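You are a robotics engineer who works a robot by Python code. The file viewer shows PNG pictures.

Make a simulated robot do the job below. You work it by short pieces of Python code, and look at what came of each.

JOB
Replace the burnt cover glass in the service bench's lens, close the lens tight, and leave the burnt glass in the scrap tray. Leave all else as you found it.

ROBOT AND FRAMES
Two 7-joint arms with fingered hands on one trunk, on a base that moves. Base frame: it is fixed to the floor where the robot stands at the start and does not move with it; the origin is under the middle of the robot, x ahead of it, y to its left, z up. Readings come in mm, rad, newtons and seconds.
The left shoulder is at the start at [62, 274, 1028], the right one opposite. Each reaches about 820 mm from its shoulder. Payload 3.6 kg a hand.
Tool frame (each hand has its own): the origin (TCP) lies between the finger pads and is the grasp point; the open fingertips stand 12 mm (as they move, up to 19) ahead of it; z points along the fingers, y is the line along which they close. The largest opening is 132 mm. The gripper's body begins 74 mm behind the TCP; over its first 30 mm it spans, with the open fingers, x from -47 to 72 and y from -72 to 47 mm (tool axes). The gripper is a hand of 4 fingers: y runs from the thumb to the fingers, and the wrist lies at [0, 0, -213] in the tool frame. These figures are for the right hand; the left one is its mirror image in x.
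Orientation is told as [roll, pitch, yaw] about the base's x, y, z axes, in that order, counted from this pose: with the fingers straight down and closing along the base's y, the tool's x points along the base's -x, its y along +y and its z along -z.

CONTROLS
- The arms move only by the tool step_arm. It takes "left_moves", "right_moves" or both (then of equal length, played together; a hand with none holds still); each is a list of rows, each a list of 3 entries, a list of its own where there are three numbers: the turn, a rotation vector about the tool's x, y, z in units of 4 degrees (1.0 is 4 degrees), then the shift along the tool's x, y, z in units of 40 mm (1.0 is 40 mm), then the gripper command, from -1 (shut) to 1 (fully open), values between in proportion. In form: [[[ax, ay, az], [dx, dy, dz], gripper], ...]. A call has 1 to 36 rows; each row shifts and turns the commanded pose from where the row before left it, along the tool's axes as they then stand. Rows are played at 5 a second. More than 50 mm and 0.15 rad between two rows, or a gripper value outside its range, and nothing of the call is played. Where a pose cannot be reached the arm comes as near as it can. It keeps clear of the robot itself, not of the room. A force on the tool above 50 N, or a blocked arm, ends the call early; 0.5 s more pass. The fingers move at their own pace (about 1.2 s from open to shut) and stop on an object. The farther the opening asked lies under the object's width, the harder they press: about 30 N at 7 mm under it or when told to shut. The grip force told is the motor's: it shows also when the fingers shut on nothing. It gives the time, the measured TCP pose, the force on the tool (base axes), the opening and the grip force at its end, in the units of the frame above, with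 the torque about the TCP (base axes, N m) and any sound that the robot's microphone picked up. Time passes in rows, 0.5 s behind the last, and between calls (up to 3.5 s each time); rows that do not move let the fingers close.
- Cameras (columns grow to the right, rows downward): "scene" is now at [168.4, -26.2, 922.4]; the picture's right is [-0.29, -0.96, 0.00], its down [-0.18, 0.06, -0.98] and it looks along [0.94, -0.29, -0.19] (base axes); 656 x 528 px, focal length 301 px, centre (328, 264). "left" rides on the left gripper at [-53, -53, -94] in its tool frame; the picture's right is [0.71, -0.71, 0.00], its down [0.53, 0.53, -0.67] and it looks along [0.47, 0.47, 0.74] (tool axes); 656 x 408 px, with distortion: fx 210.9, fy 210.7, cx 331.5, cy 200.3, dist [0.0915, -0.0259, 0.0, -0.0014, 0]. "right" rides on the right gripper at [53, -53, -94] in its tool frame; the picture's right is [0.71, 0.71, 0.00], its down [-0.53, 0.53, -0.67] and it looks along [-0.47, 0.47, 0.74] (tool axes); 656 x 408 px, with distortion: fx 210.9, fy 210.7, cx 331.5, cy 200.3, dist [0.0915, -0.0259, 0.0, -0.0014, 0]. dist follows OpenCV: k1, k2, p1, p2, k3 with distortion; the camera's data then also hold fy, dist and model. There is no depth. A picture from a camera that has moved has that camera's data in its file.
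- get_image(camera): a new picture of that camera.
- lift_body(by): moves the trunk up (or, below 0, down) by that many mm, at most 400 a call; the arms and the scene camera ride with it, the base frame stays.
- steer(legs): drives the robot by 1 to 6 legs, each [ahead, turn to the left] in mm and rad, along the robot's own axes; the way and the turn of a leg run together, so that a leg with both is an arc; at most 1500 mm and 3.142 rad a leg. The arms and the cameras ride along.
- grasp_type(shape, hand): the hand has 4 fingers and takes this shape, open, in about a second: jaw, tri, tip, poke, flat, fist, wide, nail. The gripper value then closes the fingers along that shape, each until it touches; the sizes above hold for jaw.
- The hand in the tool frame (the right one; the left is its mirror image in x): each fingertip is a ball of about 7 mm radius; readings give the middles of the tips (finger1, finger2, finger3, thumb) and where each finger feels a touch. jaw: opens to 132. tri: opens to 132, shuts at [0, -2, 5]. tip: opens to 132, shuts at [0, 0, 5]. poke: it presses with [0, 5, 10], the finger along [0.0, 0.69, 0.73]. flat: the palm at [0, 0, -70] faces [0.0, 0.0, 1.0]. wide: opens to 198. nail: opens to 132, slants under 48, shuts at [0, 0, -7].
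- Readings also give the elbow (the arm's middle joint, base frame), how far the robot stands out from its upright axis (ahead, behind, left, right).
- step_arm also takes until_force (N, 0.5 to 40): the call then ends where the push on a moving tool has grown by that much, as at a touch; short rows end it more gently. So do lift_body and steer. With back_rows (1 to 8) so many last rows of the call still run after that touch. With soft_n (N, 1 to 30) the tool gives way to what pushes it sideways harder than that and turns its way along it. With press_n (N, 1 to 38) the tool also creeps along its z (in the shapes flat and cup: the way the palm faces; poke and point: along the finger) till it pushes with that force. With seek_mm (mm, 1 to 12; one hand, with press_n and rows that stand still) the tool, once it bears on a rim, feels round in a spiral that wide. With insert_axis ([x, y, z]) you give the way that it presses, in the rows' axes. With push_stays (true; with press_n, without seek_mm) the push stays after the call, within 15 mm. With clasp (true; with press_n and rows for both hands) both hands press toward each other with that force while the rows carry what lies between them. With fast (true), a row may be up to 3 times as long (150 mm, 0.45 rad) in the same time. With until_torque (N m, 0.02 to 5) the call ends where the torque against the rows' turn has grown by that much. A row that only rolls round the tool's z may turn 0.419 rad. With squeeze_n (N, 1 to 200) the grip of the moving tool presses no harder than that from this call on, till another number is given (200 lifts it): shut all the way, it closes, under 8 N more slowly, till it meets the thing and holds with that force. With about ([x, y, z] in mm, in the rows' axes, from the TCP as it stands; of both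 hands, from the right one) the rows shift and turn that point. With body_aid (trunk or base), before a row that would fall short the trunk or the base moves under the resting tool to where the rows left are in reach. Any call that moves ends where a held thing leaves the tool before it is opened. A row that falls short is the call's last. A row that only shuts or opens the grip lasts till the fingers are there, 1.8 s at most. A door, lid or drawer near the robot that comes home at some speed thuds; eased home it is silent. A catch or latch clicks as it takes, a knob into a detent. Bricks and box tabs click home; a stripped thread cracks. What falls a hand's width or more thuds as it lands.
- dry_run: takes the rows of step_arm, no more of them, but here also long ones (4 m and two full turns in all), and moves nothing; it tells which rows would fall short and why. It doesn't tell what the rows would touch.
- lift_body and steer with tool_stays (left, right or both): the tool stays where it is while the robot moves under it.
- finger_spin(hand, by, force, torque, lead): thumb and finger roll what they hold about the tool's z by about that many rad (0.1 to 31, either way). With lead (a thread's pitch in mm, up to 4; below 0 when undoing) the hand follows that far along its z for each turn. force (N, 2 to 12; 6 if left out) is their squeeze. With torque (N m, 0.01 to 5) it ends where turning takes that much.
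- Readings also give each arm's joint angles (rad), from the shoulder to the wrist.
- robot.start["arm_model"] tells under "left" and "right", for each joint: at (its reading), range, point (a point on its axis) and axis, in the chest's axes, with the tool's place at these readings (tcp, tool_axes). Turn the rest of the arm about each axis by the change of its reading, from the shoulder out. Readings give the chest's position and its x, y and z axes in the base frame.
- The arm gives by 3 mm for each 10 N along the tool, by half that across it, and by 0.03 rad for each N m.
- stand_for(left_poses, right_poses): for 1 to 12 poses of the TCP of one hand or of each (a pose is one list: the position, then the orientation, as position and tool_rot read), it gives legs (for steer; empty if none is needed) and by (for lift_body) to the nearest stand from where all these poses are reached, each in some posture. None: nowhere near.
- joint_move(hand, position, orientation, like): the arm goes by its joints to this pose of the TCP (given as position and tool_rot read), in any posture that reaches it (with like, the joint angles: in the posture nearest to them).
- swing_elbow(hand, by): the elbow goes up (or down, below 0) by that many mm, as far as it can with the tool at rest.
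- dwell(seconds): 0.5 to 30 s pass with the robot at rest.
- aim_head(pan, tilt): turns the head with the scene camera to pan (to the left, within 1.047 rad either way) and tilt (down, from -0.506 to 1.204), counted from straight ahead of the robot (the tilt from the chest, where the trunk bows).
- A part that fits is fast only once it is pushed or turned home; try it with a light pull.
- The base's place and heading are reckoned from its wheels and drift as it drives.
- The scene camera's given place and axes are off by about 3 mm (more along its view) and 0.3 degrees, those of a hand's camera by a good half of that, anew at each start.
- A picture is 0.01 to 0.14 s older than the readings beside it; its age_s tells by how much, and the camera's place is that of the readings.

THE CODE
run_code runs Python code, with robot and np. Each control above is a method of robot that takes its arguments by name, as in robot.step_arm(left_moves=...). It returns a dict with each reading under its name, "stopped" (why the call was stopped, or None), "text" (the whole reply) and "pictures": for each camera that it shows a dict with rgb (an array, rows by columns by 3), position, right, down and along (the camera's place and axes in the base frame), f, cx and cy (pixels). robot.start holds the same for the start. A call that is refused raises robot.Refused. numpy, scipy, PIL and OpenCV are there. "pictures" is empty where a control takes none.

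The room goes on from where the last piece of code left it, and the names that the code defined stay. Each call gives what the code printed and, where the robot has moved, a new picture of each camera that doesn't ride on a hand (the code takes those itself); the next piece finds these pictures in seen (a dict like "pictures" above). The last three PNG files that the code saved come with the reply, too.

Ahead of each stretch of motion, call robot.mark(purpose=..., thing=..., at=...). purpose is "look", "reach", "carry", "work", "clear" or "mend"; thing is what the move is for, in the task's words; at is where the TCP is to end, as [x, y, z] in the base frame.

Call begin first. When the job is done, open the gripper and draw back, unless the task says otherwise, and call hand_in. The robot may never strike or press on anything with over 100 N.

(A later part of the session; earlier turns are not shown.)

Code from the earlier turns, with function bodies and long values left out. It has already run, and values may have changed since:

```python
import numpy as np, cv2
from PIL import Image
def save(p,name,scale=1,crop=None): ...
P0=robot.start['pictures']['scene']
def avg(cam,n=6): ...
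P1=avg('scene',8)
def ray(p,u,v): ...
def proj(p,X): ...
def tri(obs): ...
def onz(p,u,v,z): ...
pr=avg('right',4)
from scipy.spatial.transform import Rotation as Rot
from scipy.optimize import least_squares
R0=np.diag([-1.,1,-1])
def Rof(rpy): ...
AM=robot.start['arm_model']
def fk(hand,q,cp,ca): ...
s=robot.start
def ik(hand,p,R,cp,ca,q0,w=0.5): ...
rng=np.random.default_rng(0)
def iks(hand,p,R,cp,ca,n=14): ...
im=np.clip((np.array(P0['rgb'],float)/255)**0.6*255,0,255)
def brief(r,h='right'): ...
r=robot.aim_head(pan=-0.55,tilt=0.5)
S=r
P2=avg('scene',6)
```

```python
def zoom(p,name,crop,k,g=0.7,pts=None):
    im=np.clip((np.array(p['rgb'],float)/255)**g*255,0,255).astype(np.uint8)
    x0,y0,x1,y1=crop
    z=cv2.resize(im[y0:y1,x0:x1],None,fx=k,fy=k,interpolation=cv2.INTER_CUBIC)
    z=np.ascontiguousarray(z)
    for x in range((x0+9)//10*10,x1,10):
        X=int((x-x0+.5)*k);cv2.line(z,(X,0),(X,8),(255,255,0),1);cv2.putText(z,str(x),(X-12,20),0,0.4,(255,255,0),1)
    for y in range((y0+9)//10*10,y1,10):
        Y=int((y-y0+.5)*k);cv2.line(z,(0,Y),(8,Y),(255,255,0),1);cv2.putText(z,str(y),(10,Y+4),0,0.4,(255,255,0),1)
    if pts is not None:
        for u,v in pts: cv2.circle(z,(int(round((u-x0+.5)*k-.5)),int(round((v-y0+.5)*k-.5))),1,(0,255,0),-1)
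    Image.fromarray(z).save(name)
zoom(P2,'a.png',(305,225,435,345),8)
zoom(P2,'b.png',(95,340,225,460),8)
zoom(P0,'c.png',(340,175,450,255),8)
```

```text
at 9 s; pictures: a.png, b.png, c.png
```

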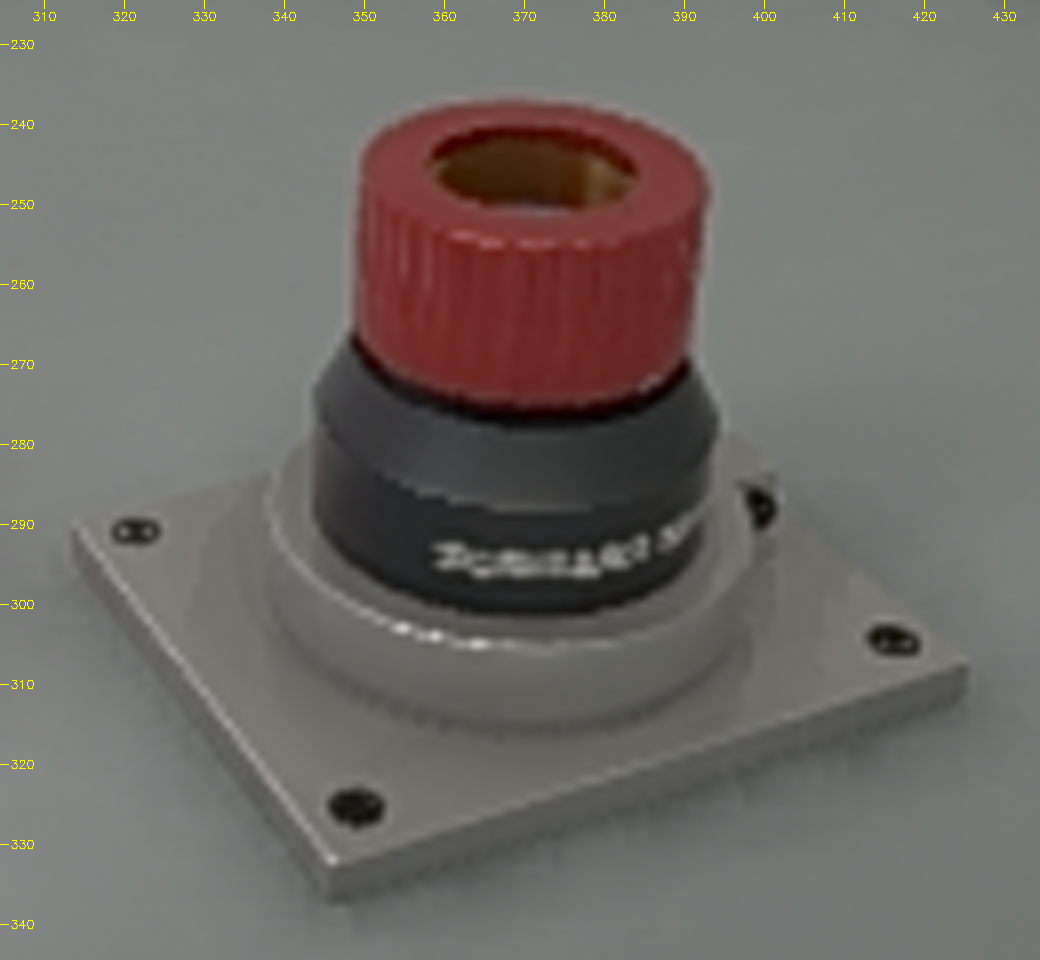

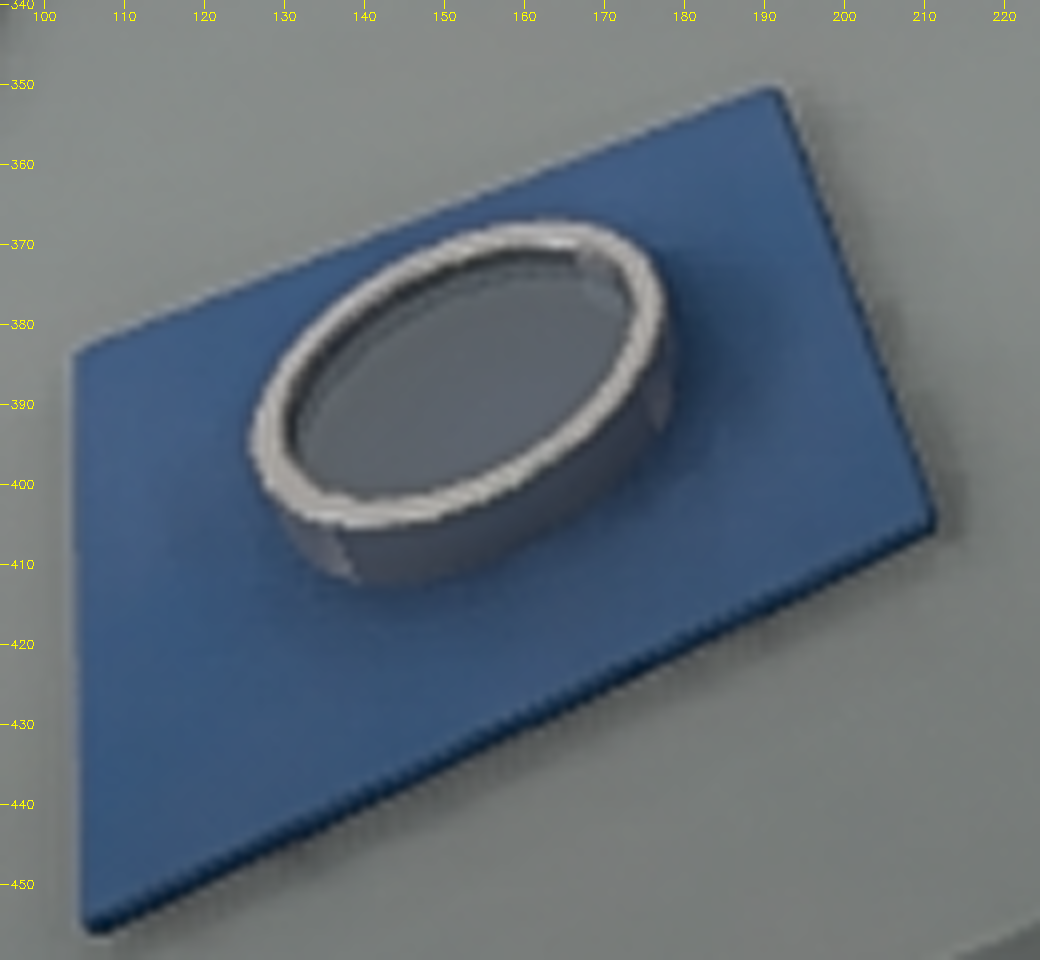

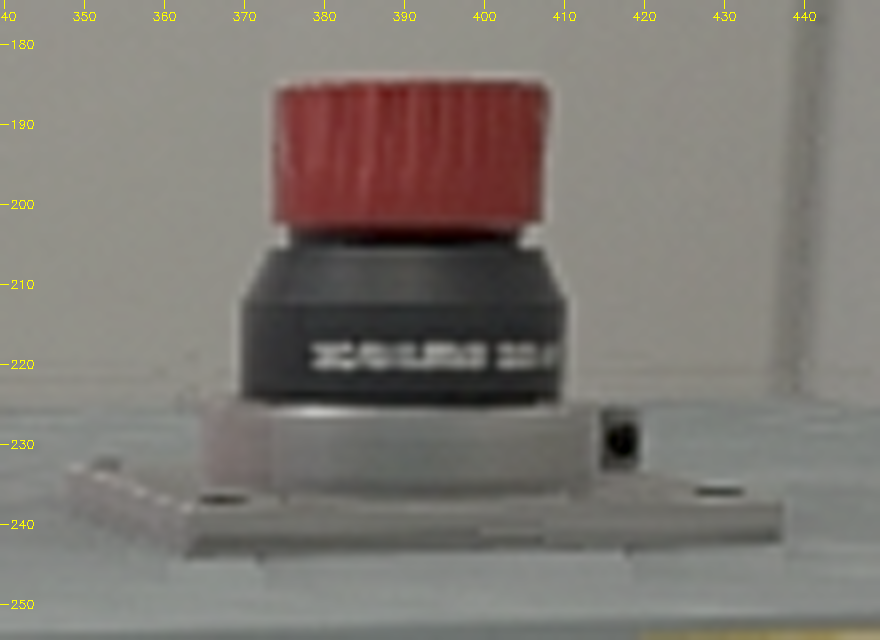

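```python
print('captop',tri([(P0,391,185.6),(P2,371.2,245.8)]))
print('plate corner top',tri([(P0,363,238.5),(P2,346,332),(pr,220+315/6,150+298/6)]))
print('plate corner bot',tri([(P0,363,244),(P2,346,337)]))
print('plate corner2',tri([(P0,437,237),(P2,425.5,307.5)]))
print('glass',tri([(P0,222,236.5),(P1,510.5,310),(pr,326,244.7),(P2,152,385.5)]))
print('mat',tri([(P0,187.5,250),(P2,105.5,455),(pr,220+762/6,150+545/6)]))
print('mat',tri([(P0,255.5,247.5),(P2,211,404),(pr,220+632/6,150+466/6)]))
for uv in [(193,279),(272,264),(289,290),(200,313)]: print('tray',onz(P2,*uv,877))
print(onz(P2,604,296,859),onz(P2,390,202,859))
```

```text
captop (array([ 656.45, -292.46,  955.9 ]), [array([ 0.5, -0.2]), array([-0.7,  0.3])])
plate corner top (array([ 610.72, -222.32,  869.66]), [array([ 1.1, -0. ]), array([-0.7,  1.1]), array([-0.2,  0.6])])
plate corner bot (array([ 612.39, -223.  ,  860.98]), [array([ 0.9, -0.3]), array([-1.2,  0.4])])
plate corner2 (array([ 594.35, -348.08,  870.27]), [array([ 0.6, -0.3]), array([-0.7,  0.2])])
glass (array([643.22,  -6.56, 876.  ]), [array([-0.2,  0.1]), array([1.2, 0.2]), array([-0.1,  0.2]), array([-1.1,  0.9])])
mat (array([595.47,  34.76, 864.86]), [array([ 0.1, -0.4]), array([-0.8,  2.2]), array([-0.4,  0.2])])
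mat (array([599.47, -52.64, 863.82]), [array([ 0.4, -0.2]), array([-0.5,  1.7]), array([-0.3,  0.3])])
tray [838.   -82.51 877.  ]
tray [ 818.25 -209.79  877.  ]
tray [ 727.88 -199.71  877.  ]
tray [740.26 -73.56 877.  ]
[ 476.81 -623.9   859.  ] [1027.7  -675.23  859.  ]
at 9 s; pictures: none, as the robot has not moved
```

```python
cp=np.array(S['chest position']);ca=S['chest axes'];qn=np.array(S['right_joint angles'])
def ik_el(p,yaw,ey,q0):
    R=Rof([0,0,yaw]);lo,hi=np.array(AM['right']['range']).T
    def f(q):
        t,Rm,el=fk('right',q,cp,ca)
        return np.r_[t-p,Rot.from_matrix(Rm@R.T).as_rotvec()*300,0.1*(el[1]-ey)]
    r=least_squares(f,q0,bounds=(lo,hi));return r.x,np.linalg.norm(r.fun[:6]),fk('right',r.x,cp,ca)[2]
for ey in (-500,-470,-430):
  for z in (1030,950):
    print(ey,z,ik_el(np.array([656,-292,z]),-0.2,ey,np.array([1.5,1.2,-1.6,1.9,-1.5,1.2,2.5])))
qt,_,_=ik_el(np.array([656,-292,1030]),-0.2,-480,np.array([1.5,1.2,-1.6,1.9,-1.5,1.2,2.5]))
for a in np.linspace(0,1,11):
    t,Rm,el=fk('right',qn+(qt-qn)*a,cp,ca);print(round(a,1),t,Rm[:,2],el)
```

```text
-500 1030 (array([ 1.59,  1.23, -1.61,  1.9 , -1.4 ,  1.29,  2.71]), np.float64(2.505402453139025e-13), array([ 469.06, -500.  , 1317.23]))
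-500 950 (array([ 1.37,  1.16, -1.55,  1.86, -1.58,  1.22,  2.75]), np.float64(4.1255353130898795e-12), array([ 480.54, -500.  , 1261.3 ]))
-470 1030 (array([ 1.92,  1.17, -2.06,  1.9 , -1.23,  1.05,  2.65]), np.float64(2.908463749917484e-13), array([ 471.28, -470.  , 1376.74]))
-470 950 (array([ 1.69,  1.1 , -2.  ,  1.86, -1.41,  0.96,  2.73]), np.float64(4.4097699672589644e-13), array([ 494.78, -470.  , 1324.28]))
-430 1030 (array([ 2.14,  1.04, -2.38,  1.89, -1.03,  0.85,  2.53]), np.float64(3.0530158751729706e-13), array([ 474.2 , -430.  , 1420.71]))
-430 950 (array([ 1.91,  0.99, -2.33,  1.85, -1.22,  0.74,  2.65]), np.float64(3.283722124041168e-13), array([ 506.03, -430.  , 1368.26]))
0.0 [ 528.65 -318.38 1397.14] [-0.  0. -1.] [ 293.   -439.55 1493.89]
0.1 [ 532.56 -389.76 1388.47] [ 0.11  0.07 -0.99] [ 260.35 -477.79 1472.92]
0.2 [ 537.85 -448.91 1359.58] [ 0.18  0.14 -0.97] [ 241.37 -513.2  1441.3 ]
0.3 [ 550.49 -486.71 1313.44] [ 0.21  0.22 -0.95] [ 238.54 -543.13 1403.95]
0.4 [ 572.23 -497.54 1257.7 ] [ 0.21  0.29 -0.93] [ 252.16 -565.11 1366.51]
0.5 [ 599.75 -481.05 1201.09] [ 0.18  0.34 -0.92] [ 280.3  -577.21 1334.57]
0.6 [ 626.53 -442.6  1150.17] [ 0.12  0.37 -0.92] [ 319.02 -578.26 1312.79]
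0.7 [ 646.23 -392.32 1107.79] [ 0.06  0.35 -0.94] [ 363.03 -568.04 1304.25]
0.8 [ 655.87 -342.86 1073.78] [ 0.    0.28 -0.96] [ 406.53 -547.21 1310.17]
0.9 [ 657.28 -306.45 1047.4 ] [-0.02  0.16 -0.99] [ 443.92 -517.22 1329.88]
1.0 [ 656. -292. 1030.] [ 0.  0. -1.] [ 470.53 -480.   1361.14]
at 9 s; pictures: none, as the robot has not moved
```

```python
cp0=np.array(S['chest position']);ca0=np.array(S['chest axes'])
def wall(x): return -624-0.093*(x-477)
for h in (0.35,0.45):
    Rz=Rot.from_euler('z',h).as_matrix();b=np.array([220.5,3.9,0])
    cp=Rz@(cp0-b)+b;ca=(Rz@ca0.T).T
    print('heading',h)
    for p in ([656,-292,1030],[656,-292,945],[643,-6,880],[780,-140,885],[600,-140,880]):
        for q,el in iks('right',p,Rof([0,0,0]),cp,ca,8):
            if q[5]>0 and q[2]<0 and q[1]<1.8: print('  ',p,q,el)
    qt,e,el=ik('right',np.array([656,-292,1030]),Rof([0,0,0]),cp,ca,np.array([1.5,1.2,-1.6,1.9,-1.5,1.2,2.5]),w=2)
    for a in np.linspace(0,1,11):
        t,Rm,el=fk('right',qn+(qt-qn)*a,cp,ca);print(round(a,1),t,el,'gap',round(el[1]-78-wall(el[0])))
```

```text
heading 0.35
   [656, -292, 945] [ 0.49  1.64 -0.78  2.22 -1.69  1.26  2.68] [ 507.7  -523.04 1249.32]
   [643, -6, 880] [ 1.47  0.74 -1.79  1.86 -1.7   1.05 -2.93] [ 667.32 -253.78 1240.39]
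   [643, -6, 880] [ 0.69  0.49 -0.78  1.84 -2.27  1.87  3.  ] [ 582.   -280.66 1024.98]
   [780, -140, 885] [ 1.16  1.05 -1.43  1.59 -1.67  1.21  2.7 ] [ 639.97 -370.53 1202.66]
   [600, -140, 880] [ 0.41  0.87 -0.68  2.25 -2.19  1.8   3.  ] [ 536.95 -417.98 1042.65]
   [600, -140, 880] [ 1.43  1.12 -1.94  2.26 -1.96  0.98 -2.85] [ 641.59 -371.14 1261.95]
0.0 [ 620.47 -193.18 1397.14] [ 440.67 -387.8  1493.89] gap 155
0.1 [ 641.4  -235.49 1375.58] [ 433.35 -413.75 1482.9 ] gap 128
0.2 [ 658.04 -274.98 1348.08] [ 428.47 -438.05 1468.64] gap 103
0.3 [ 670.59 -308.89 1314.68] [ 426.34 -460.18 1451.54] gap 81
0.4 [ 679.43 -334.97 1276.19] [ 427.18 -479.65 1432.16] gap 62
0.5 [ 684.86 -351.6  1233.99] [ 431.1  -496.02 1411.13] gap 46
0.6 [ 686.99 -357.98 1189.84] [ 438.09 -508.94 1389.17] gap 33
0.7 [ 685.66 -354.09 1145.65] [ 448.01 -518.14 1366.98] gap 25
0.8 [ 680.45 -340.71 1103.27] [ 460.64 -523.44 1345.31] gap 21
0.9 [ 670.79 -319.32 1064.29] [ 475.61 -524.77 1324.85] gap 21
1.0 [ 656.01 -292.01 1030.  ] [ 492.49 -522.18 1306.25] gap 25
heading 0.45
   [643, -6, 880] [ 1.45  0.86 -1.81  1.97 -1.76  1.04 -2.83] [ 691.53 -247.77 1244.35]
   [643, -6, 880] [ 0.54  0.52 -0.65  1.95 -2.34  1.96  3.  ] [ 584.19 -274.71 1002.83]
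   [780, -140, 885] [ 1.01  1.2  -1.31  1.71 -1.72  1.23  2.76] [ 653.06 -379.66 1198.79]
   [600, -140, 880] [ 0.22  0.88 -0.52  2.34 -2.23  1.85  3.  ] [ 538.06 -415.59 1029.71]
   [600, -140, 880] [ 1.32  1.26 -1.89  2.36 -2.04  1.02 -2.78] [ 659.23 -372.44 1254.75]
0.0 [ 638.15 -152.27 1397.14] [ 478.67 -363.87 1493.89] gap 182
0.1 [ 664.5  -174.51 1366.71] [ 479.05 -378.04 1487.12] gap 168
0.2 [ 686.54 -198.4  1333.8 ] [ 479.66 -391.89 1479.43] gap 154
0.3 [ 703.48 -222.43 1298.54] [ 480.5  -405.34 1470.85] gap 141
0.4 [ 714.81 -245.15 1261.17] [ 481.6  -418.29 1461.41] gap 128
0.5 [ 720.22 -265.17 1222.14] [ 482.94 -430.64 1451.17] gap 116
0.6 [ 719.54 -281.32 1182.05] [ 484.54 -442.3  1440.18] gap 104
0.7 [ 712.72 -292.62 1141.7 ] [ 486.4  -453.2  1428.53] gap 94
0.8 [ 699.78 -298.38 1102.09] [ 488.52 -463.26 1416.27] gap 84
0.9 [ 680.81 -298.2  1064.41] [ 490.92 -472.42 1403.52] gap 75
1.0 [ 656.02 -292.01 1030.  ] [ 493.59 -480.64 1390.36] gap 67
at 9 s; pictures: none, as the robot has not moved
```

```python
def chest_at(bx,by,h):
    Rz=Rot.from_euler('z',h+0.004).as_matrix();b=np.array([220.5,3.9,0])
    return Rz@(cp0-b)+[bx,by,0],(Rz@ca0.T).T
cp,ca=chest_at(254,11,0)
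qs=np.array([1.5,1.2,-1.6,1.9,-1.5,1.2,2.5])
for z in (1050,950):
    print(z,ik_el(np.array([656,-292,z]),-0.2,-480,qs))
qt,_,_=ik_el(np.array([656,-292,1050]),-0.2,-475,qs)
cp,ca=chest_at(220.5,3.9,0.4)
for a in np.linspace(0,1,11):
    t,Rm,el=fk('right',qn+(qt-qn)*a,cp,ca);print(round(a,1),t,el,'gap',round(el[1]-78-wall(el[0])),round(t[1]-110-wall(t[0])))
print(qt,t,Rot.from_matrix(Rm@R0).as_euler('xyz'))
```

```text
1050 (array([ 2.01,  1.27, -2.1 ,  2.04, -1.24,  1.07,  2.69]), np.float64(2.8228712695237365e-13), array([ 478.04, -480.  , 1392.16]))
950 (array([ 1.7 ,  1.19, -2.03,  2.01, -1.49,  0.95,  2.81]), np.float64(2.642834170040319e-13), array([ 512.27, -480.  , 1329.39]))
0.0 [ 630.53 -171.31 1397.14] [ 461.49 -375.35 1493.89] gap 169 357
0.1 [ 659.72 -235.01 1388.06] [ 443.16 -423.48 1474.13] gap 119 296
0.2 [ 685.57 -285.78 1358.74] [ 437.38 -463.86 1443.13] gap 78 248
0.3 [ 709.94 -312.34 1312.62] [ 445.48 -492.79 1406.45] gap 50 223
0.4 [ 731.73 -309.28 1258.08] [ 466.52 -507.75 1370.49] gap 37 228
0.5 [ 747.03 -279.05 1204.17] [ 497.37 -507.82 1341.41] gap 40 260
0.6 [ 751.72 -231.25 1156.97] [ 533.19 -493.8  1324.12] gap 57 308
0.7 [ 744.68 -179.6  1118.29] [ 568.26 -468.03 1321.6 ] gap 86 359
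0.8 [ 729.76 -137.81 1087.29] [ 596.87 -433.92 1334.55] gap 123 400
0.9 [ 714.92 -115.98 1063.61] [ 614.09 -395.42 1361.52] gap 163 420
1.0 [ 708.76 -118.64 1050.  ] [ 616.25 -356.43 1399.35] gap 203 417
[ 2.05  1.26 -2.15  2.04 -1.22  1.04  2.68] [ 708.76 -118.64 1050.  ] [-0.  -0.   0.2]
at 9 s; pictures: none, as the robot has not moved
```

```python
robot.mark(purpose='reach',thing="lens cap",at=[656,-292,1050])
r=robot.steer(legs=[[0,0.4]]); print(r['stopped'],r['robot x, y, heading'])
assert r['stopped'] is None
t,Rm,el=fk('right',qt,np.array(r['chest position']),r['chest axes'])
rpy=Rot.from_matrix(Rm@R0).as_euler('xyz');print(t,rpy)
r=robot.joint_move(hand='right',position=[float(x) for x in t],orientation=[0,0,float(rpy[2])],like=[float(x) for x in qt]); brief(r)
assert r['stopped'] is None
r=robot.steer(legs=[[35,-r['robot x, y, heading'][2]]]); brief(r); print(r['robot x, y, heading'],r['chest position'],r['stands out'])
S=r
H1=avg('right',4); save(H1,'r.png',2)
```

```text
None [224.7, -13.7, 0.377]
[ 707.19 -142.61 1050.5 ] [ 0.   -0.    0.18]
stopped: None | t 16.8
   position [706.2, -142.6, 1050.1]
   tool_rot [-0.002, 0.002, 0.18]
   wrist_force [-0.4, -0.7, -0.5]
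   wrist_torque [0.0, 0.04, 0.0]
   width 131.9
   grip_force 0.0
   fingertips [[71.7, -0.1, 4.9], [0.7, 72.1, 4.8], [-71.8, -0.2, 5.0], [0.3, -72.4, 4.7]]
   joint angles [2.037, 1.271, -2.122, 2.046, -1.229, 1.068, 2.686]
   elbow [610.5, -382.0, 1397.5]
stopped: None | t 18.9
   position [662.9, -289.5, 1050.6]
   tool_rot [-0.003, 0.003, -0.195]
   wrist_force [-0.1, 0.2, -0.3]
   wrist_torque [0.0, -0.01, 0.0]
   width 131.9
   grip_force 0.0
   fingertips [[71.7, -0.1, 4.9], [0.7, 72.1, 4.8], [-71.8, -0.2, 5.0], [0.3, -72.4, 4.7]]
   joint angles [2.035, 1.271, -2.121, 2.042, -1.229, 1.068, 2.684]
   elbow [482.5, -476.9, 1395.0]
[256.6, 5.8, 0.006] [262.3, 6.2, 1225.8] [498.0, 260.0, 349.0, 562.0]
at 19 s; pictures: scene, r.png
```

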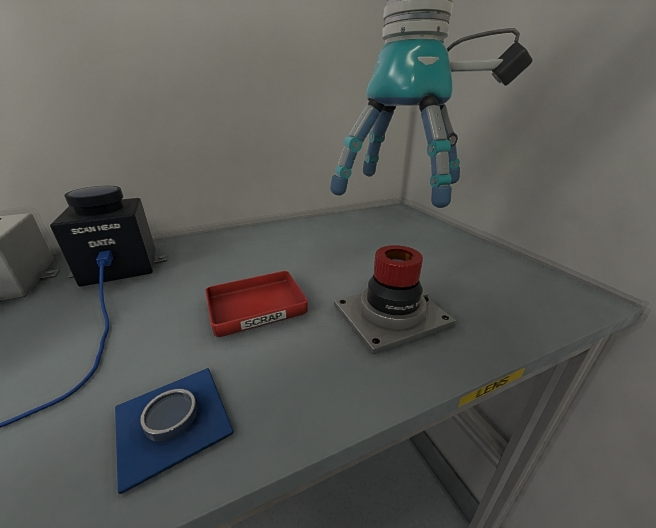

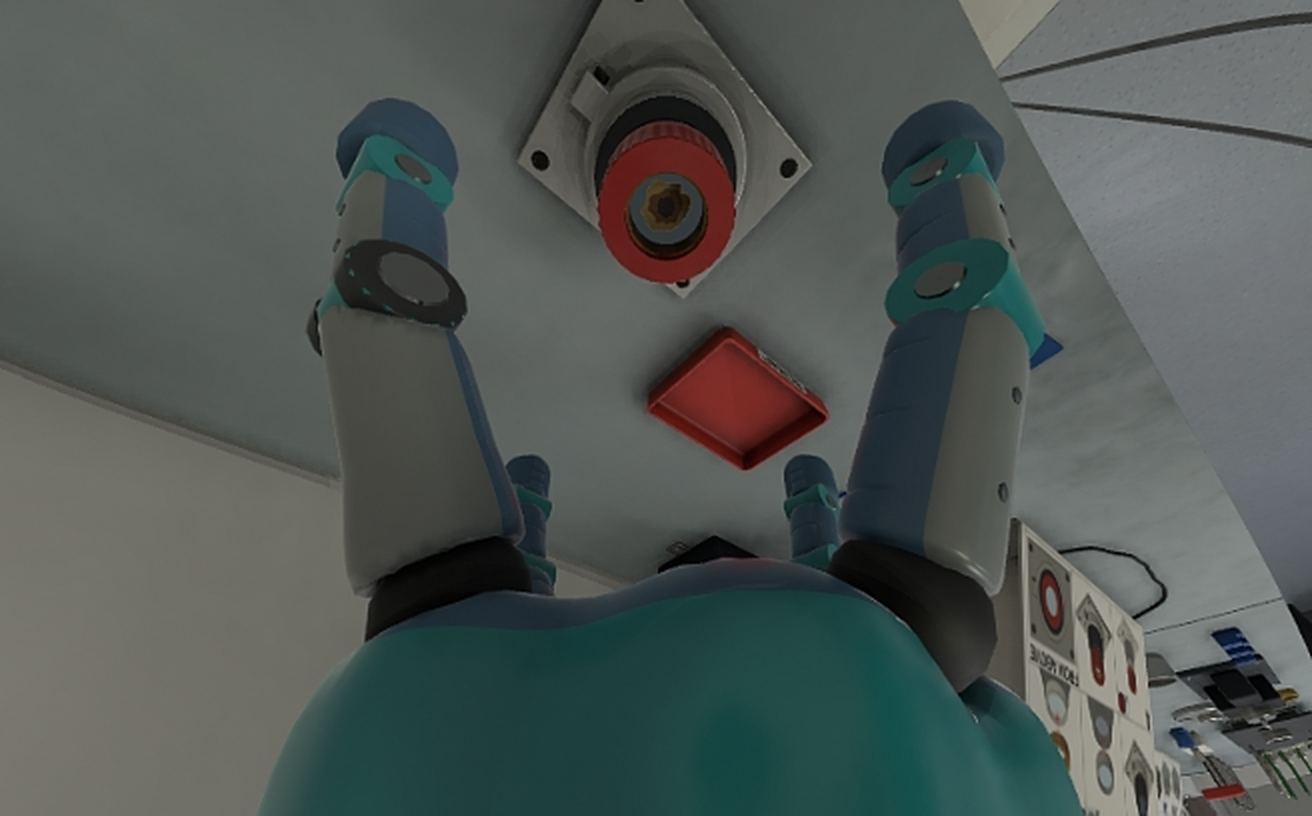

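```python
from scipy.ndimage import map_coordinates
P3=avg('scene',6)
def circ(c,r,ang): return np.c_[c[0]+r*np.cos(ang),c[1]+r*np.sin(ang),np.full(len(ang),c[2])]
def edges(p,feat,c,r,ang,w=4,sign=-1,thr=0):
    a=proj(p,circ(c,r,ang));t=proj(p,circ(c,r,ang+0.01))-a
    n=np.c_[t[:,1],-t[:,0]];n/=np.linalg.norm(n,axis=1)[:,None]
    o=proj(p,circ(c,r+1,ang))-a;n*=np.sign((n*o).sum(1))[:,None]
    s=np.arange(-w,w+.01,0.1);out=[]
    for ai,ni in zip(a,n):
        v=map_coordinates(feat,[ai[1]+s*ni[1],ai[0]+s*ni[0]],order=3,mode='nearest')
        g=np.gradient(cv2.GaussianBlur(v.reshape(-1,1),(1,0),0,sigmaY=4).ravel())*10
        g=np.abs(g) if sign==0 else g*sign
        k=np.argmax(g)
        if 2<k<len(s)-3 and g[k]>thr: out.append(ai+s[k]*ni)
    return np.array(out)
def cdist(p,pts,c,r):
    A=np.linspace(0,2*np.pi,721);q=proj(p,circ(c,r,A))
    d=np.linalg.norm(pts[:,None]-q[None,:-1],axis=2);k=d.argmin(1)
    t=q[k+1]-q[k];t/=np.linalg.norm(t,axis=1)[:,None]
    e=pts-q[k];return e[:,0]*t[:,1]-e[:,1]*t[:,0]
def red(p):
    im=np.array(p['rgb'],float);return im[...,0]-(im[...,1]+im[...,2])/2
def gray(p): return np.array(p['rgb'],float).mean(2)
def away(p,c,half,n=40,near=False):
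    d=np.array(c[:2])-np.array(p['position'][:2]);a=np.arctan2(d[1],d[0])+(np.pi if near else 0)
    return a+np.linspace(-half,half,n)
X,e=tri([(H1,333.5,106),(P3,398.5,255)]);print(X,e)
c=X.copy();r0=29.5
for it in range(3):
    e1=edges(H1,red(H1),c,r0,away(H1,c,1.7));e2=edges(P3,red(P3),c,r0,away(P3,c,1.5))
    f=least_squares(lambda x:np.r_[cdist(H1,e1,x[:3],x[3]),cdist(P3,e2,x[:3],x[3])],np.r_[c,r0],loss='soft_l1',f_scale=.3)
    c,r0=f.x[:3],f.x[3];print(f.x,np.std(f.fun))
A=np.linspace(0,2*np.pi,60)
zoom(H1,'a.png',(270,20,400,160),7,pts=proj(H1,circ(c,r0,A)))
zoom(P3,'b.png',(345,230,455,340),8,pts=np.r_[proj(P3,circ(c,r0,A)),proj(P3,circ(c-[0,0,32],r0,A))])
```

```text
[ 654.   -294.13  955.19] [array([0. , 3.6]), array([2., 1.])]
[ 654.9  -294.11  956.79   27.83] 0.7960898912235669
[ 654.47 -294.43  956.56   28.16] 0.7800729857016331
[ 654.6  -294.37  956.6    28.09] 0.7789418570787114
at 19 s; pictures: a.png, b.png
```

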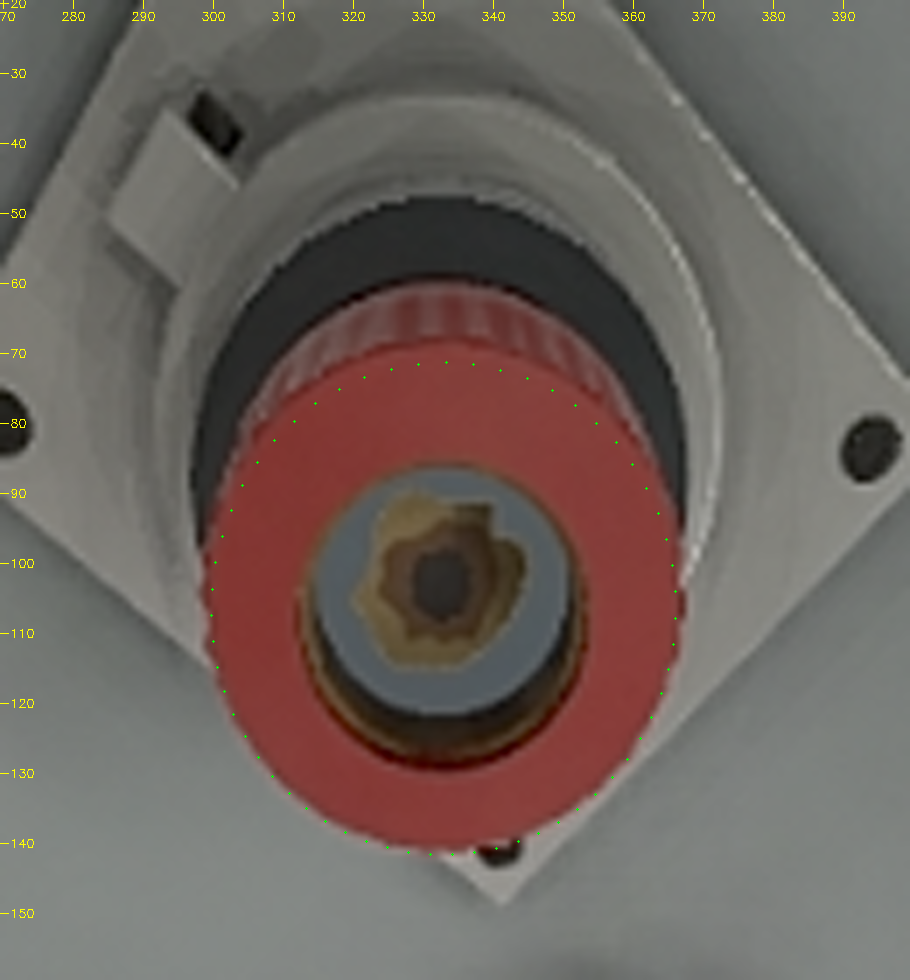

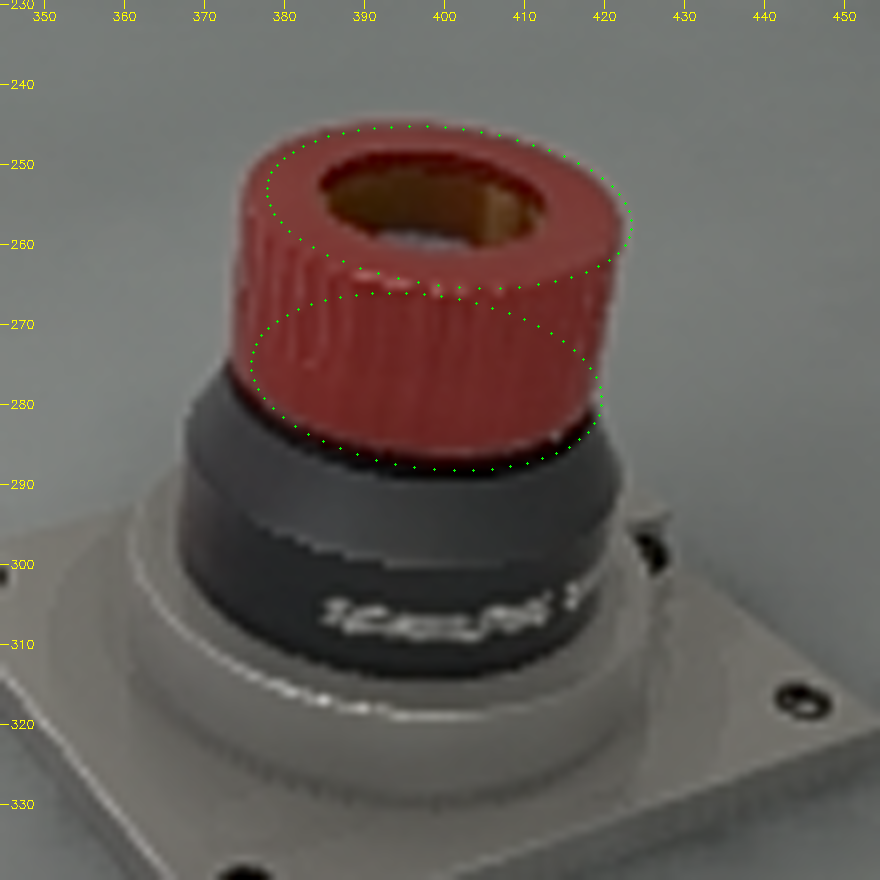

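```python
def fitc(p,feat,c,r,ang,sign=-1,free='xyr',w=4,thr=0,its=3):
    x=np.r_[c,r].astype(float);idx=['xyzr'.index(k) for k in free]
    for it in range(its):
        e=edges(p,feat,x[:3],x[3],ang,w=w if it==0 else min(w,2),sign=sign,thr=thr)
        def F(y):
            z=x.copy();z[idx]=y;return cdist(p,e,z[:3],z[3])
        f=least_squares(F,x[idx],loss='soft_l1',f_scale=.3);x[idx]=f.x
    return x,round(float(np.std(f.fun)),2),len(e)
full=np.linspace(0,2*np.pi,72,endpoint=False)
for z in (954,956,958):
    print(fitc(H1,red(H1),[654,-295,z],29,full),fitc(H1,red(H1),[654,-295,z],17,away(H1,c,2.2,near=True),sign=1))
    print('   scene',fitc(P3,red(P3),[656,-292,z],29,away(P3,c,1.6)))
```

```text
(array([ 654.22, -294.57,  954.  ,   29.24]), 0.25, 72) (array([ 654.52, -294.32,  954.  ,   17.65]), 0.19, 40)
   scene (array([ 660.15, -296.52,  954.  ,   29.27]), 0.07, 40)
(array([ 653.67, -294.97,  956.  ,   28.93]), 0.25, 72) (array([ 653.96, -294.71,  956.  ,   17.46]), 0.19, 40)
   scene (array([ 657.32, -293.56,  956.  ,   28.93]), 0.07, 40)
(array([ 653.11, -295.36,  958.  ,   28.62]), 0.25, 72) (array([ 653.41, -295.1 ,  958.  ,   17.28]), 0.19, 40)
   scene (array([ 654.49, -290.64,  958.  ,   28.58]), 0.07, 40)
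at 19 s; pictures: none, as the robot has not moved
```

```python
def pose(r): return np.array(r['right_position'],float),Rof(r['right_tool_rot'])
def gv(w): return float(np.clip(w/66-1,-1,1))
def rows_through(p,R,pts):
    # pts: list of (pos,R,g), one per row
    rows=[]
    for q,Q,g in pts:
        rv=Rot.from_matrix(R.T@Q).as_rotvec();d=R.T@(np.array(q)-p)
        rows.append([[float(x) for x in rv/np.radians(4)],[float(x) for x in d/40],float(g)])
        p,R=np.array(q,float),Q
    return rows
def line(p,R,q,Q,g0,g1,n,ease=True):
    rv=Rot.from_matrix(Q@R.T).as_rotvec();out=[]
    for i in range(1,n+1):
        a=i/n
        if ease: a=0.5*a+0.5*(0.5-0.5*np.cos(np.pi*a))
        out.append((p+(np.array(q)-p)*a,Rot.from_rotvec(rv*a).as_matrix()@R,g0+(g1-g0)*min(1,a*1.3)))
    return out
def step(rows,**k):
    global S
    S=robot.step_arm(right_moves=rows,**k);return S
def still(g,n=1): return [[[0,0,0],[0,0,0],float(g)] for _ in range(n)]
p,R=pose(S)
robot.mark(purpose='reach',thing='lens cap',at=[654.5,-294.5,951])
rows=rows_through(p,R,line(p,R,[654.5,-294.5,951],Rof([0,0,-0.2]),1,gv(80),7))
brief(step(rows))
H2=avg('right',4); save(H2,'r.png',2)
```

```text
stopped: None | t 20.7
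   position [655.3, -293.0, 948.0]
   tool_rot [0.006, 0.002, -0.203]
   wrist_force [0.2, -0.3, 0.3]
   wrist_torque [0.02, -0.01, 0.01]
   width 81.0
   grip_force 0.0
   fingertips [[44.1, 0.0, 5.0], [0.8, 45.0, 4.6], [-44.4, -0.1, 4.7], [-0.3, -48.9, 5.6]]
   joint angles [1.817, 1.171, -2.182, 2.035, -1.456, 0.85, 2.813]
   elbow [520.4, -470.3, 1351.2]
  * right joints allow a turn about the tool's z of: [0.175, -5.76]
at 21 s; pictures: scene, r.png
```

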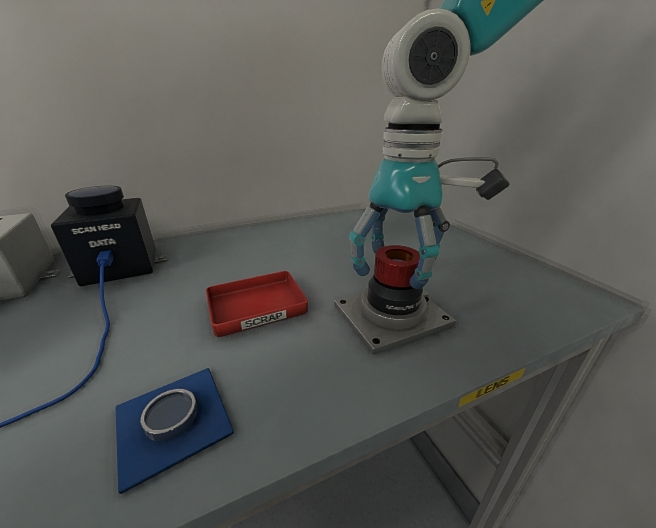

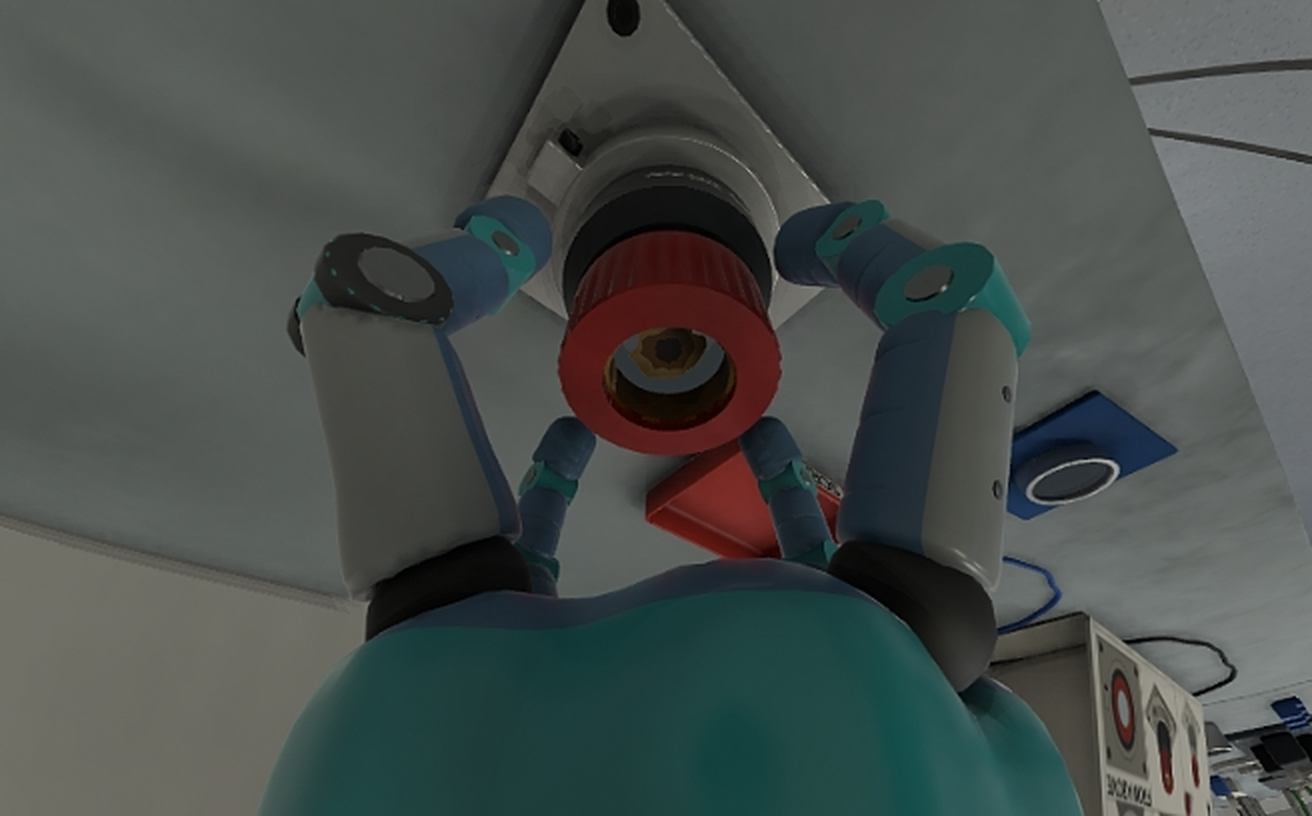

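```python
def tool_from_cam(p):
    Cb=np.c_[p['right'],p['down'],p['along']]
    R=Cb@Ct.T;u,_,vt=np.linalg.svd(R);R=u@vt
    return np.array(p['position'])-R@ct,R
s0=robot.start;p0,Rs=pose(s0);pp=s0['pictures']['right']
Ct=Rs.T@np.c_[pp['right'],pp['down'],pp['along']];ct=Rs.T@(np.array(pp['position'])-p0);print(ct,Ct)
def now(p):
    t,R=tool_from_cam(p);return np.round(t,2),np.round(Rot.from_matrix(R@R0).as_euler('xyz'),4).tolist()
print(now(H1),now(H2))
for z in (954,956,958):
    print(fitc(H2,red(H2),[654,-295,z],29,full),fitc(H2,red(H2),[654,-295,z],17.4,away(H2,c,2.2,near=True),sign=1))
```

```text
[ 53.19 -53.41 -94.7 ] [[ 0.71 -0.52 -0.47]
 [ 0.71  0.53  0.47]
 [ 0.   -0.67  0.74]]
(array([ 663.8 , -289.64, 1048.98]), [0.0009, 0.0032, -0.1963]) (array([ 657.39, -294.06,  946.91]), [0.0056, 0.0016, -0.2045])
(array([ 654.11, -294.48,  954.  ,   29.25]), 0.46, 72) (array([ 654.4 , -294.42,  954.  ,   17.96]), 0.33, 40)
(array([ 652.76, -295.43,  956.  ,   28.57]), 0.46, 72) (array([ 653.02, -295.37,  956.  ,   17.55]), 0.33, 40)
(array([ 651.39, -296.38,  958.  ,   27.91]), 0.44, 72) (array([ 651.64, -296.33,  958.  ,   17.13]), 0.3, 40)
at 21 s; pictures: none, as the robot has not moved
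```

```python
r=robot.dwell(seconds=0.5);brief(r);S=r
g=robot.get_image(camera='right');print(g.keys());h=g['pictures']['right']
p,R=pose(r);print(h['position'],H2['position'],R.T@(h['position']-p),now(h))
print(r['chest position'],r['robot x, y, heading'])
cp=np.array(r['chest position']);ca=r['chest axes'];print(fk('right',r['right_joint angles'],cp,ca)[0])
```

```text
stopped: None | t 21.2
   position [655.0, -293.2, 948.3]
   tool_rot [0.007, 0.002, -0.203]
   wrist_force [-0.4, 0.8, 0.2]
   wrist_torque [-0.01, 0.01, 0.0]
   width 80.9
   grip_force 0.0
   fingertips [[47.1, 0.7, 5.3], [-0.3, 47.0, 4.9], [-47.4, 0.3, 4.9], [0.0, -47.3, 5.1]]
   joint angles [1.817, 1.173, -2.182, 2.035, -1.456, 0.85, 2.813]
   elbow [519.3, -469.9, 1348.4]
  * right_mean force: [0.12, 0.34, 0.22]
dict_keys(['stopped', 'text', 'taken', 'pictures'])
[ 594.1 -336.3 1041.6] [ 594.5 -336.1 1041.4] [ 51.15 -53.84 -93.58] (array([ 657.07, -294.26,  947.17]), [0.0062, 0.0012, -0.2053])
[262.2, 6.0, 1225.8] [256.6, 5.7, 0.006]
[ 656.17 -295.25  950.87]
at 21 s; pictures: scene
```

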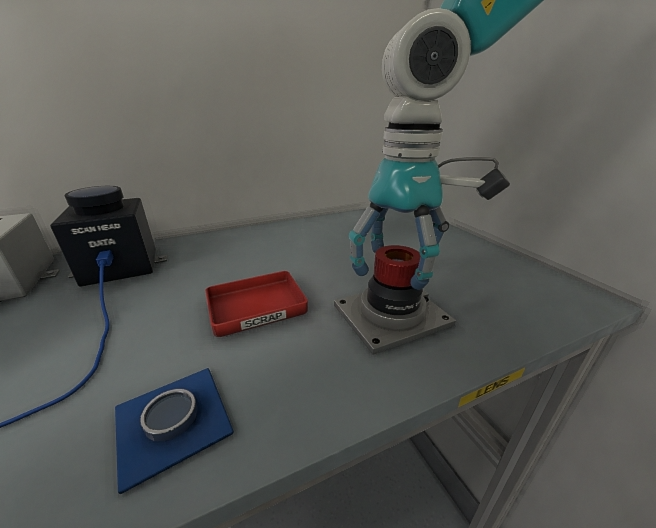

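```python
robot.mark(purpose='reach',thing='lens cap',at=[655,-293.5,948])
r=step([[[0,0,0],[0,0,0],gv(48)]]+still(gv(48),2));brief(r)
H3=avg('right',4); save(H3,'r.png',2);print(now(H3))
print(fitc(H3,red(H3),[654,-295,955],29,full,free='xyz'))
```

```text
stopped: None | t 22.5
   position [654.8, -294.7, 947.2]
   tool_rot [0.005, 0.002, -0.21]
   wrist_force [-1.3, -0.9, 0.5]
   wrist_torque [-0.02, 0.06, -0.2]
   width 55.4
   grip_force 30.5
   fingertips [[33.5, 0.0, 5.2], [0.4, 31.8, 3.8], [-32.4, 0.4, 3.9], [-0.6, -33.1, 3.9]]
   joint angles [1.815, 1.171, -2.182, 2.035, -1.456, 0.85, 2.819]
   elbow [518.3, -472.6, 1347.6]
  * right_mean force: [-0.61, -0.21, -0.09]
  * right_touch: [[29.9, 0.5, 5.0], [0.4, 29.3, 4.0], [-28.4, 0.1, 3.1], [0.1, -29.9, 3.8]]
  * right joints allow a turn about the tool's z of: [0.175, -5.76]
(array([ 656.9 , -294.77,  946.19]), [0.0053, 0.0055, -0.2135])
(array([ 654.06, -294.68,  954.59,   29.  ]), 0.44, 72)
at 23 s; pictures: scene, r.png
```

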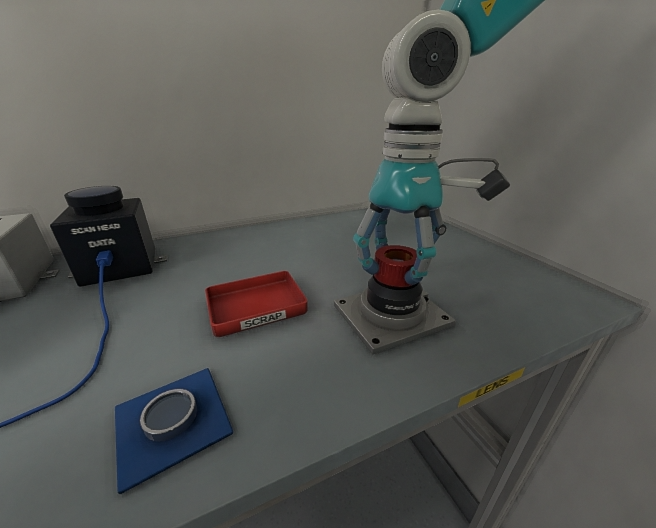

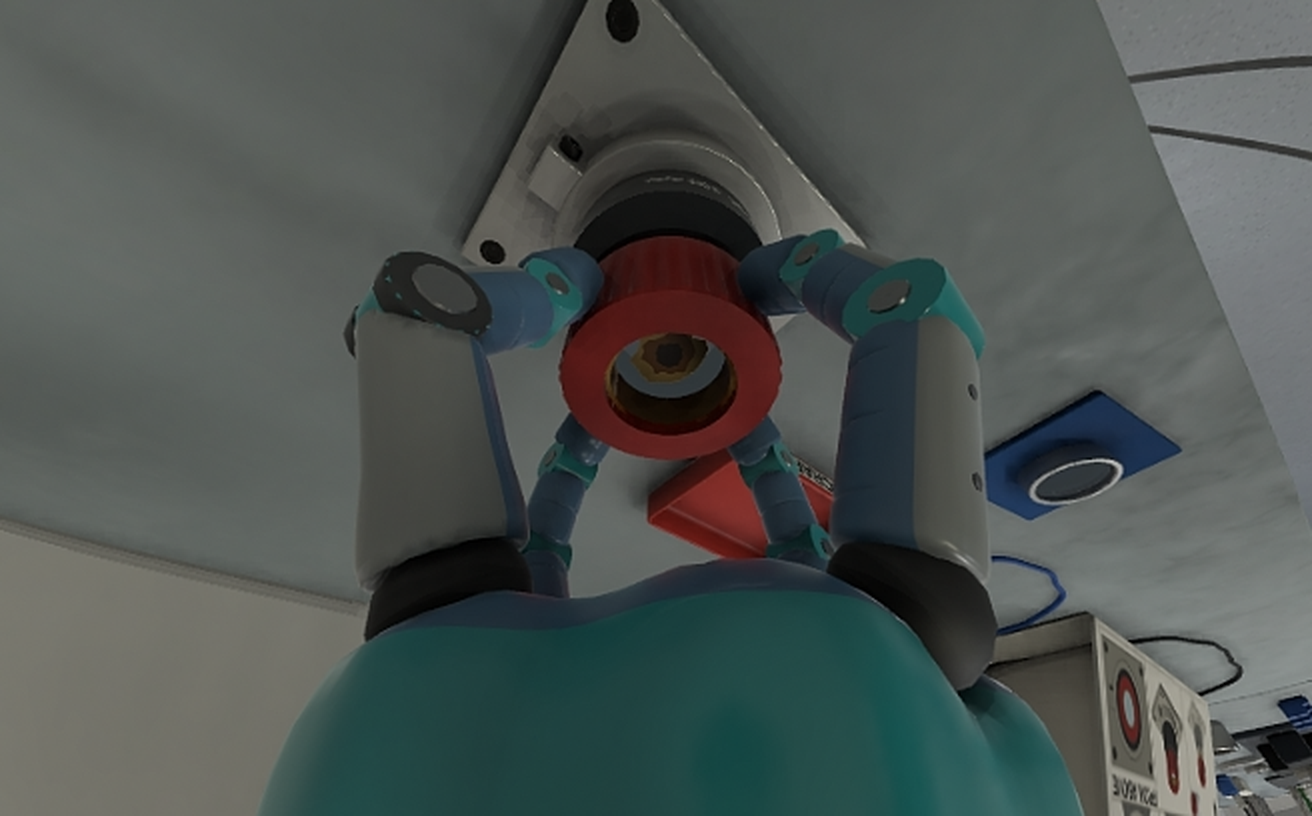

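```python
def roll(a,g,dz=0): return [[0,0,float(a/np.radians(4))],[0,0,float(dz/40)],float(g)]
robot.mark(purpose='work',thing='lens cap',at=[654.8,-294.5,948])
G=gv(48)
r=step([roll(-a,G) for a in (0.06,0.12,0.2,0.3,0.3,0.3,0.22)],until_torque=2.5);brief(r)
H4=avg('right',4); save(H4,'r.png',2);print(now(H4))
print(fitc(H4,red(H4),[654,-295,955],29,full,free='xyz'))
```

```text
stopped: None | t 24.3
   position [653.1, -293.8, 947.9]
   tool_rot [0.0, 0.004, 1.302]
   wrist_force [-2.3, 1.9, 0.3]
   wrist_torque [0.08, 0.07, -0.07]
   width 55.4
   grip_force 29.4
   fingertips [[33.5, 0.0, 5.2], [0.4, 31.8, 3.8], [-32.4, 0.4, 3.9], [-0.6, -33.1, 3.9]]
   joint angles [1.766, 1.187, -2.117, 2.042, -1.491, 0.897, 1.33]
   elbow [518.5, -474.8, 1340.8]
  * right_touch: [[29.3, 0.2, 5.0], [-0.2, 29.0, 3.7], [-28.2, 0.7, 4.6], [0.1, -29.9, 4.1]]
  * right joints allow a turn about the tool's z of: [1.745, -4.189]
(array([ 654.79, -294.31,  947.36]), [0.0008, 0.0053, 1.2995])
(array([ 654.25, -296.6 ,  955.4 ,   29.  ]), 0.25, 72)
at 24 s; pictures: scene, r.png
```

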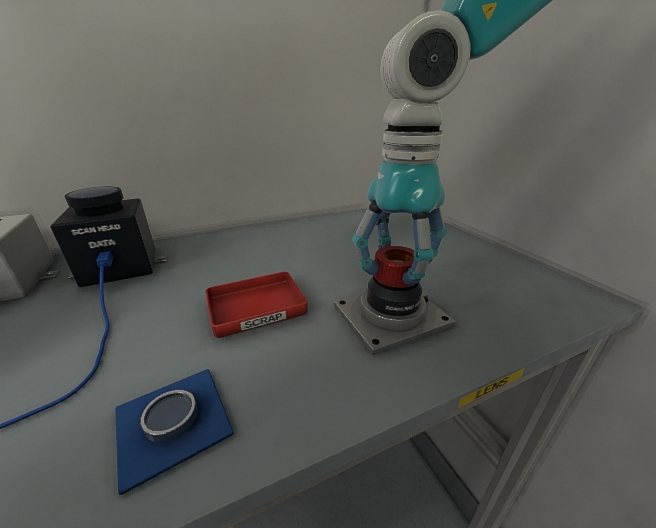

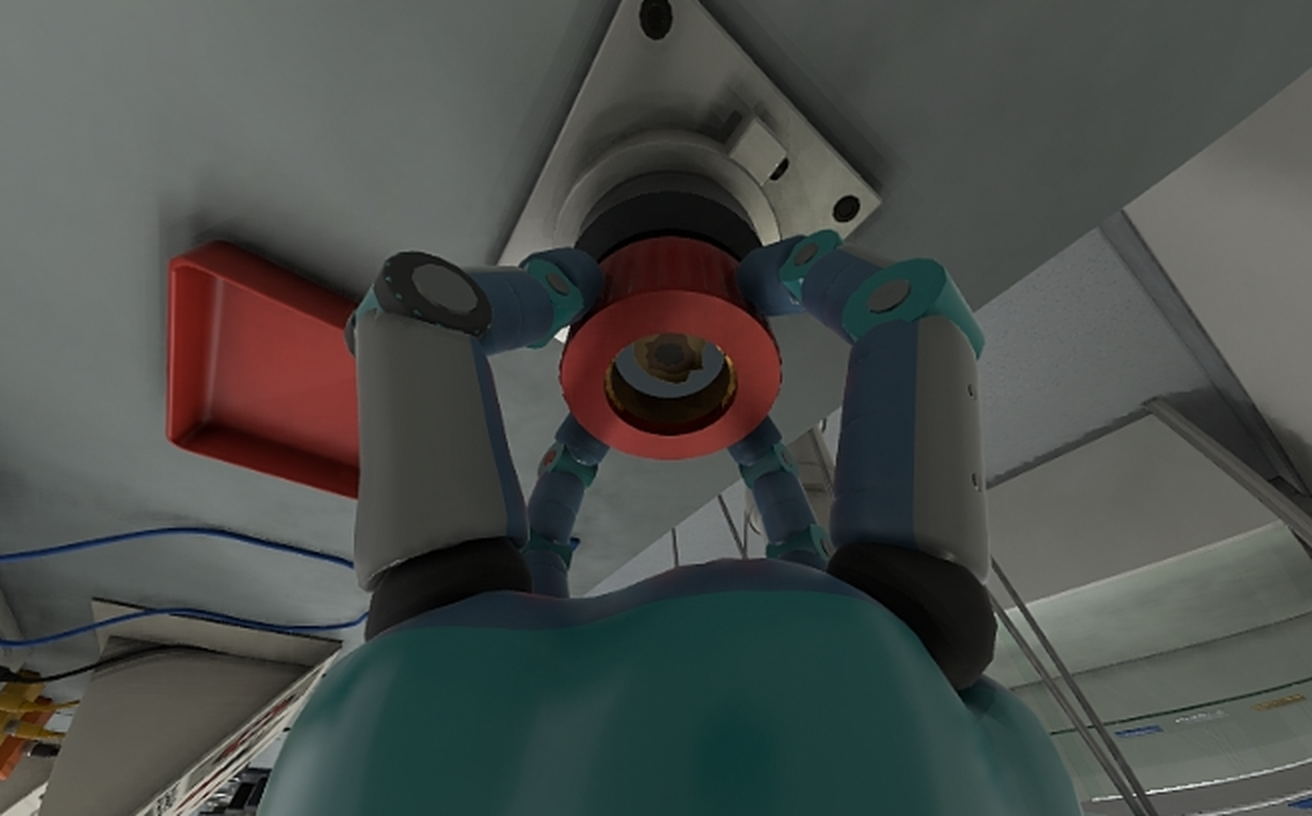

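```python
robot.mark(purpose='work',thing='lens cap',at=[654,-294.5,951])
angs=[0.2,0.35]+[0.4]*8+[0.25,0.1];print(sum(angs))
r=step([roll(-a,G,dz=-a*2.5/4.1) for a in angs]+still(G,2),until_torque=1.5);brief(r)
H5=avg('right',4); save(H5,'r.png',2);print(now(H5))
print(fitc(H5,red(H5),[654,-295,957],29,full,free='xyz'))
P4=avg('scene',4);zoom(P4,'b.png',(345,230,455,340),8)
```

```text
4.1000000000000005
stopped: None | t 27.5
   position [654.7, -294.8, 948.6]
   tool_rot [0.003, 0.003, -0.883]
   wrist_force [-2.1, -0.8, -5.5]
   wrist_torque [0.02, -0.03, -0.03]
   width 55.4
   grip_force 29.9
   fingertips [[33.5, 0.0, 5.2], [0.4, 31.8, 3.8], [-32.4, 0.4, 3.9], [-0.6, -33.1, 3.9]]
   joint angles [1.686, 1.227, -2.004, 2.042, -1.517, 0.963, -2.779]
   elbow [510.7, -487.4, 1327.5]
  * right_mean force: [-0.79, 0.94, -7.21]
  * right_touch: [[30.0, 0.2, 5.0], [0.0, 28.9, 3.6], [-28.8, -1.4, 3.6], [0.5, -29.6, 3.4]]
  * right joints allow a turn about the tool's z of: [5.934, -0.175]
(array([ 655.26, -295.43,  948.32]), [0.0028, 0.0062, -0.8837])
(array([ 652.92, -293.62,  956.34,   29.  ]), 0.51, 72)
at 27 s; pictures: scene, r.png, b.png
```

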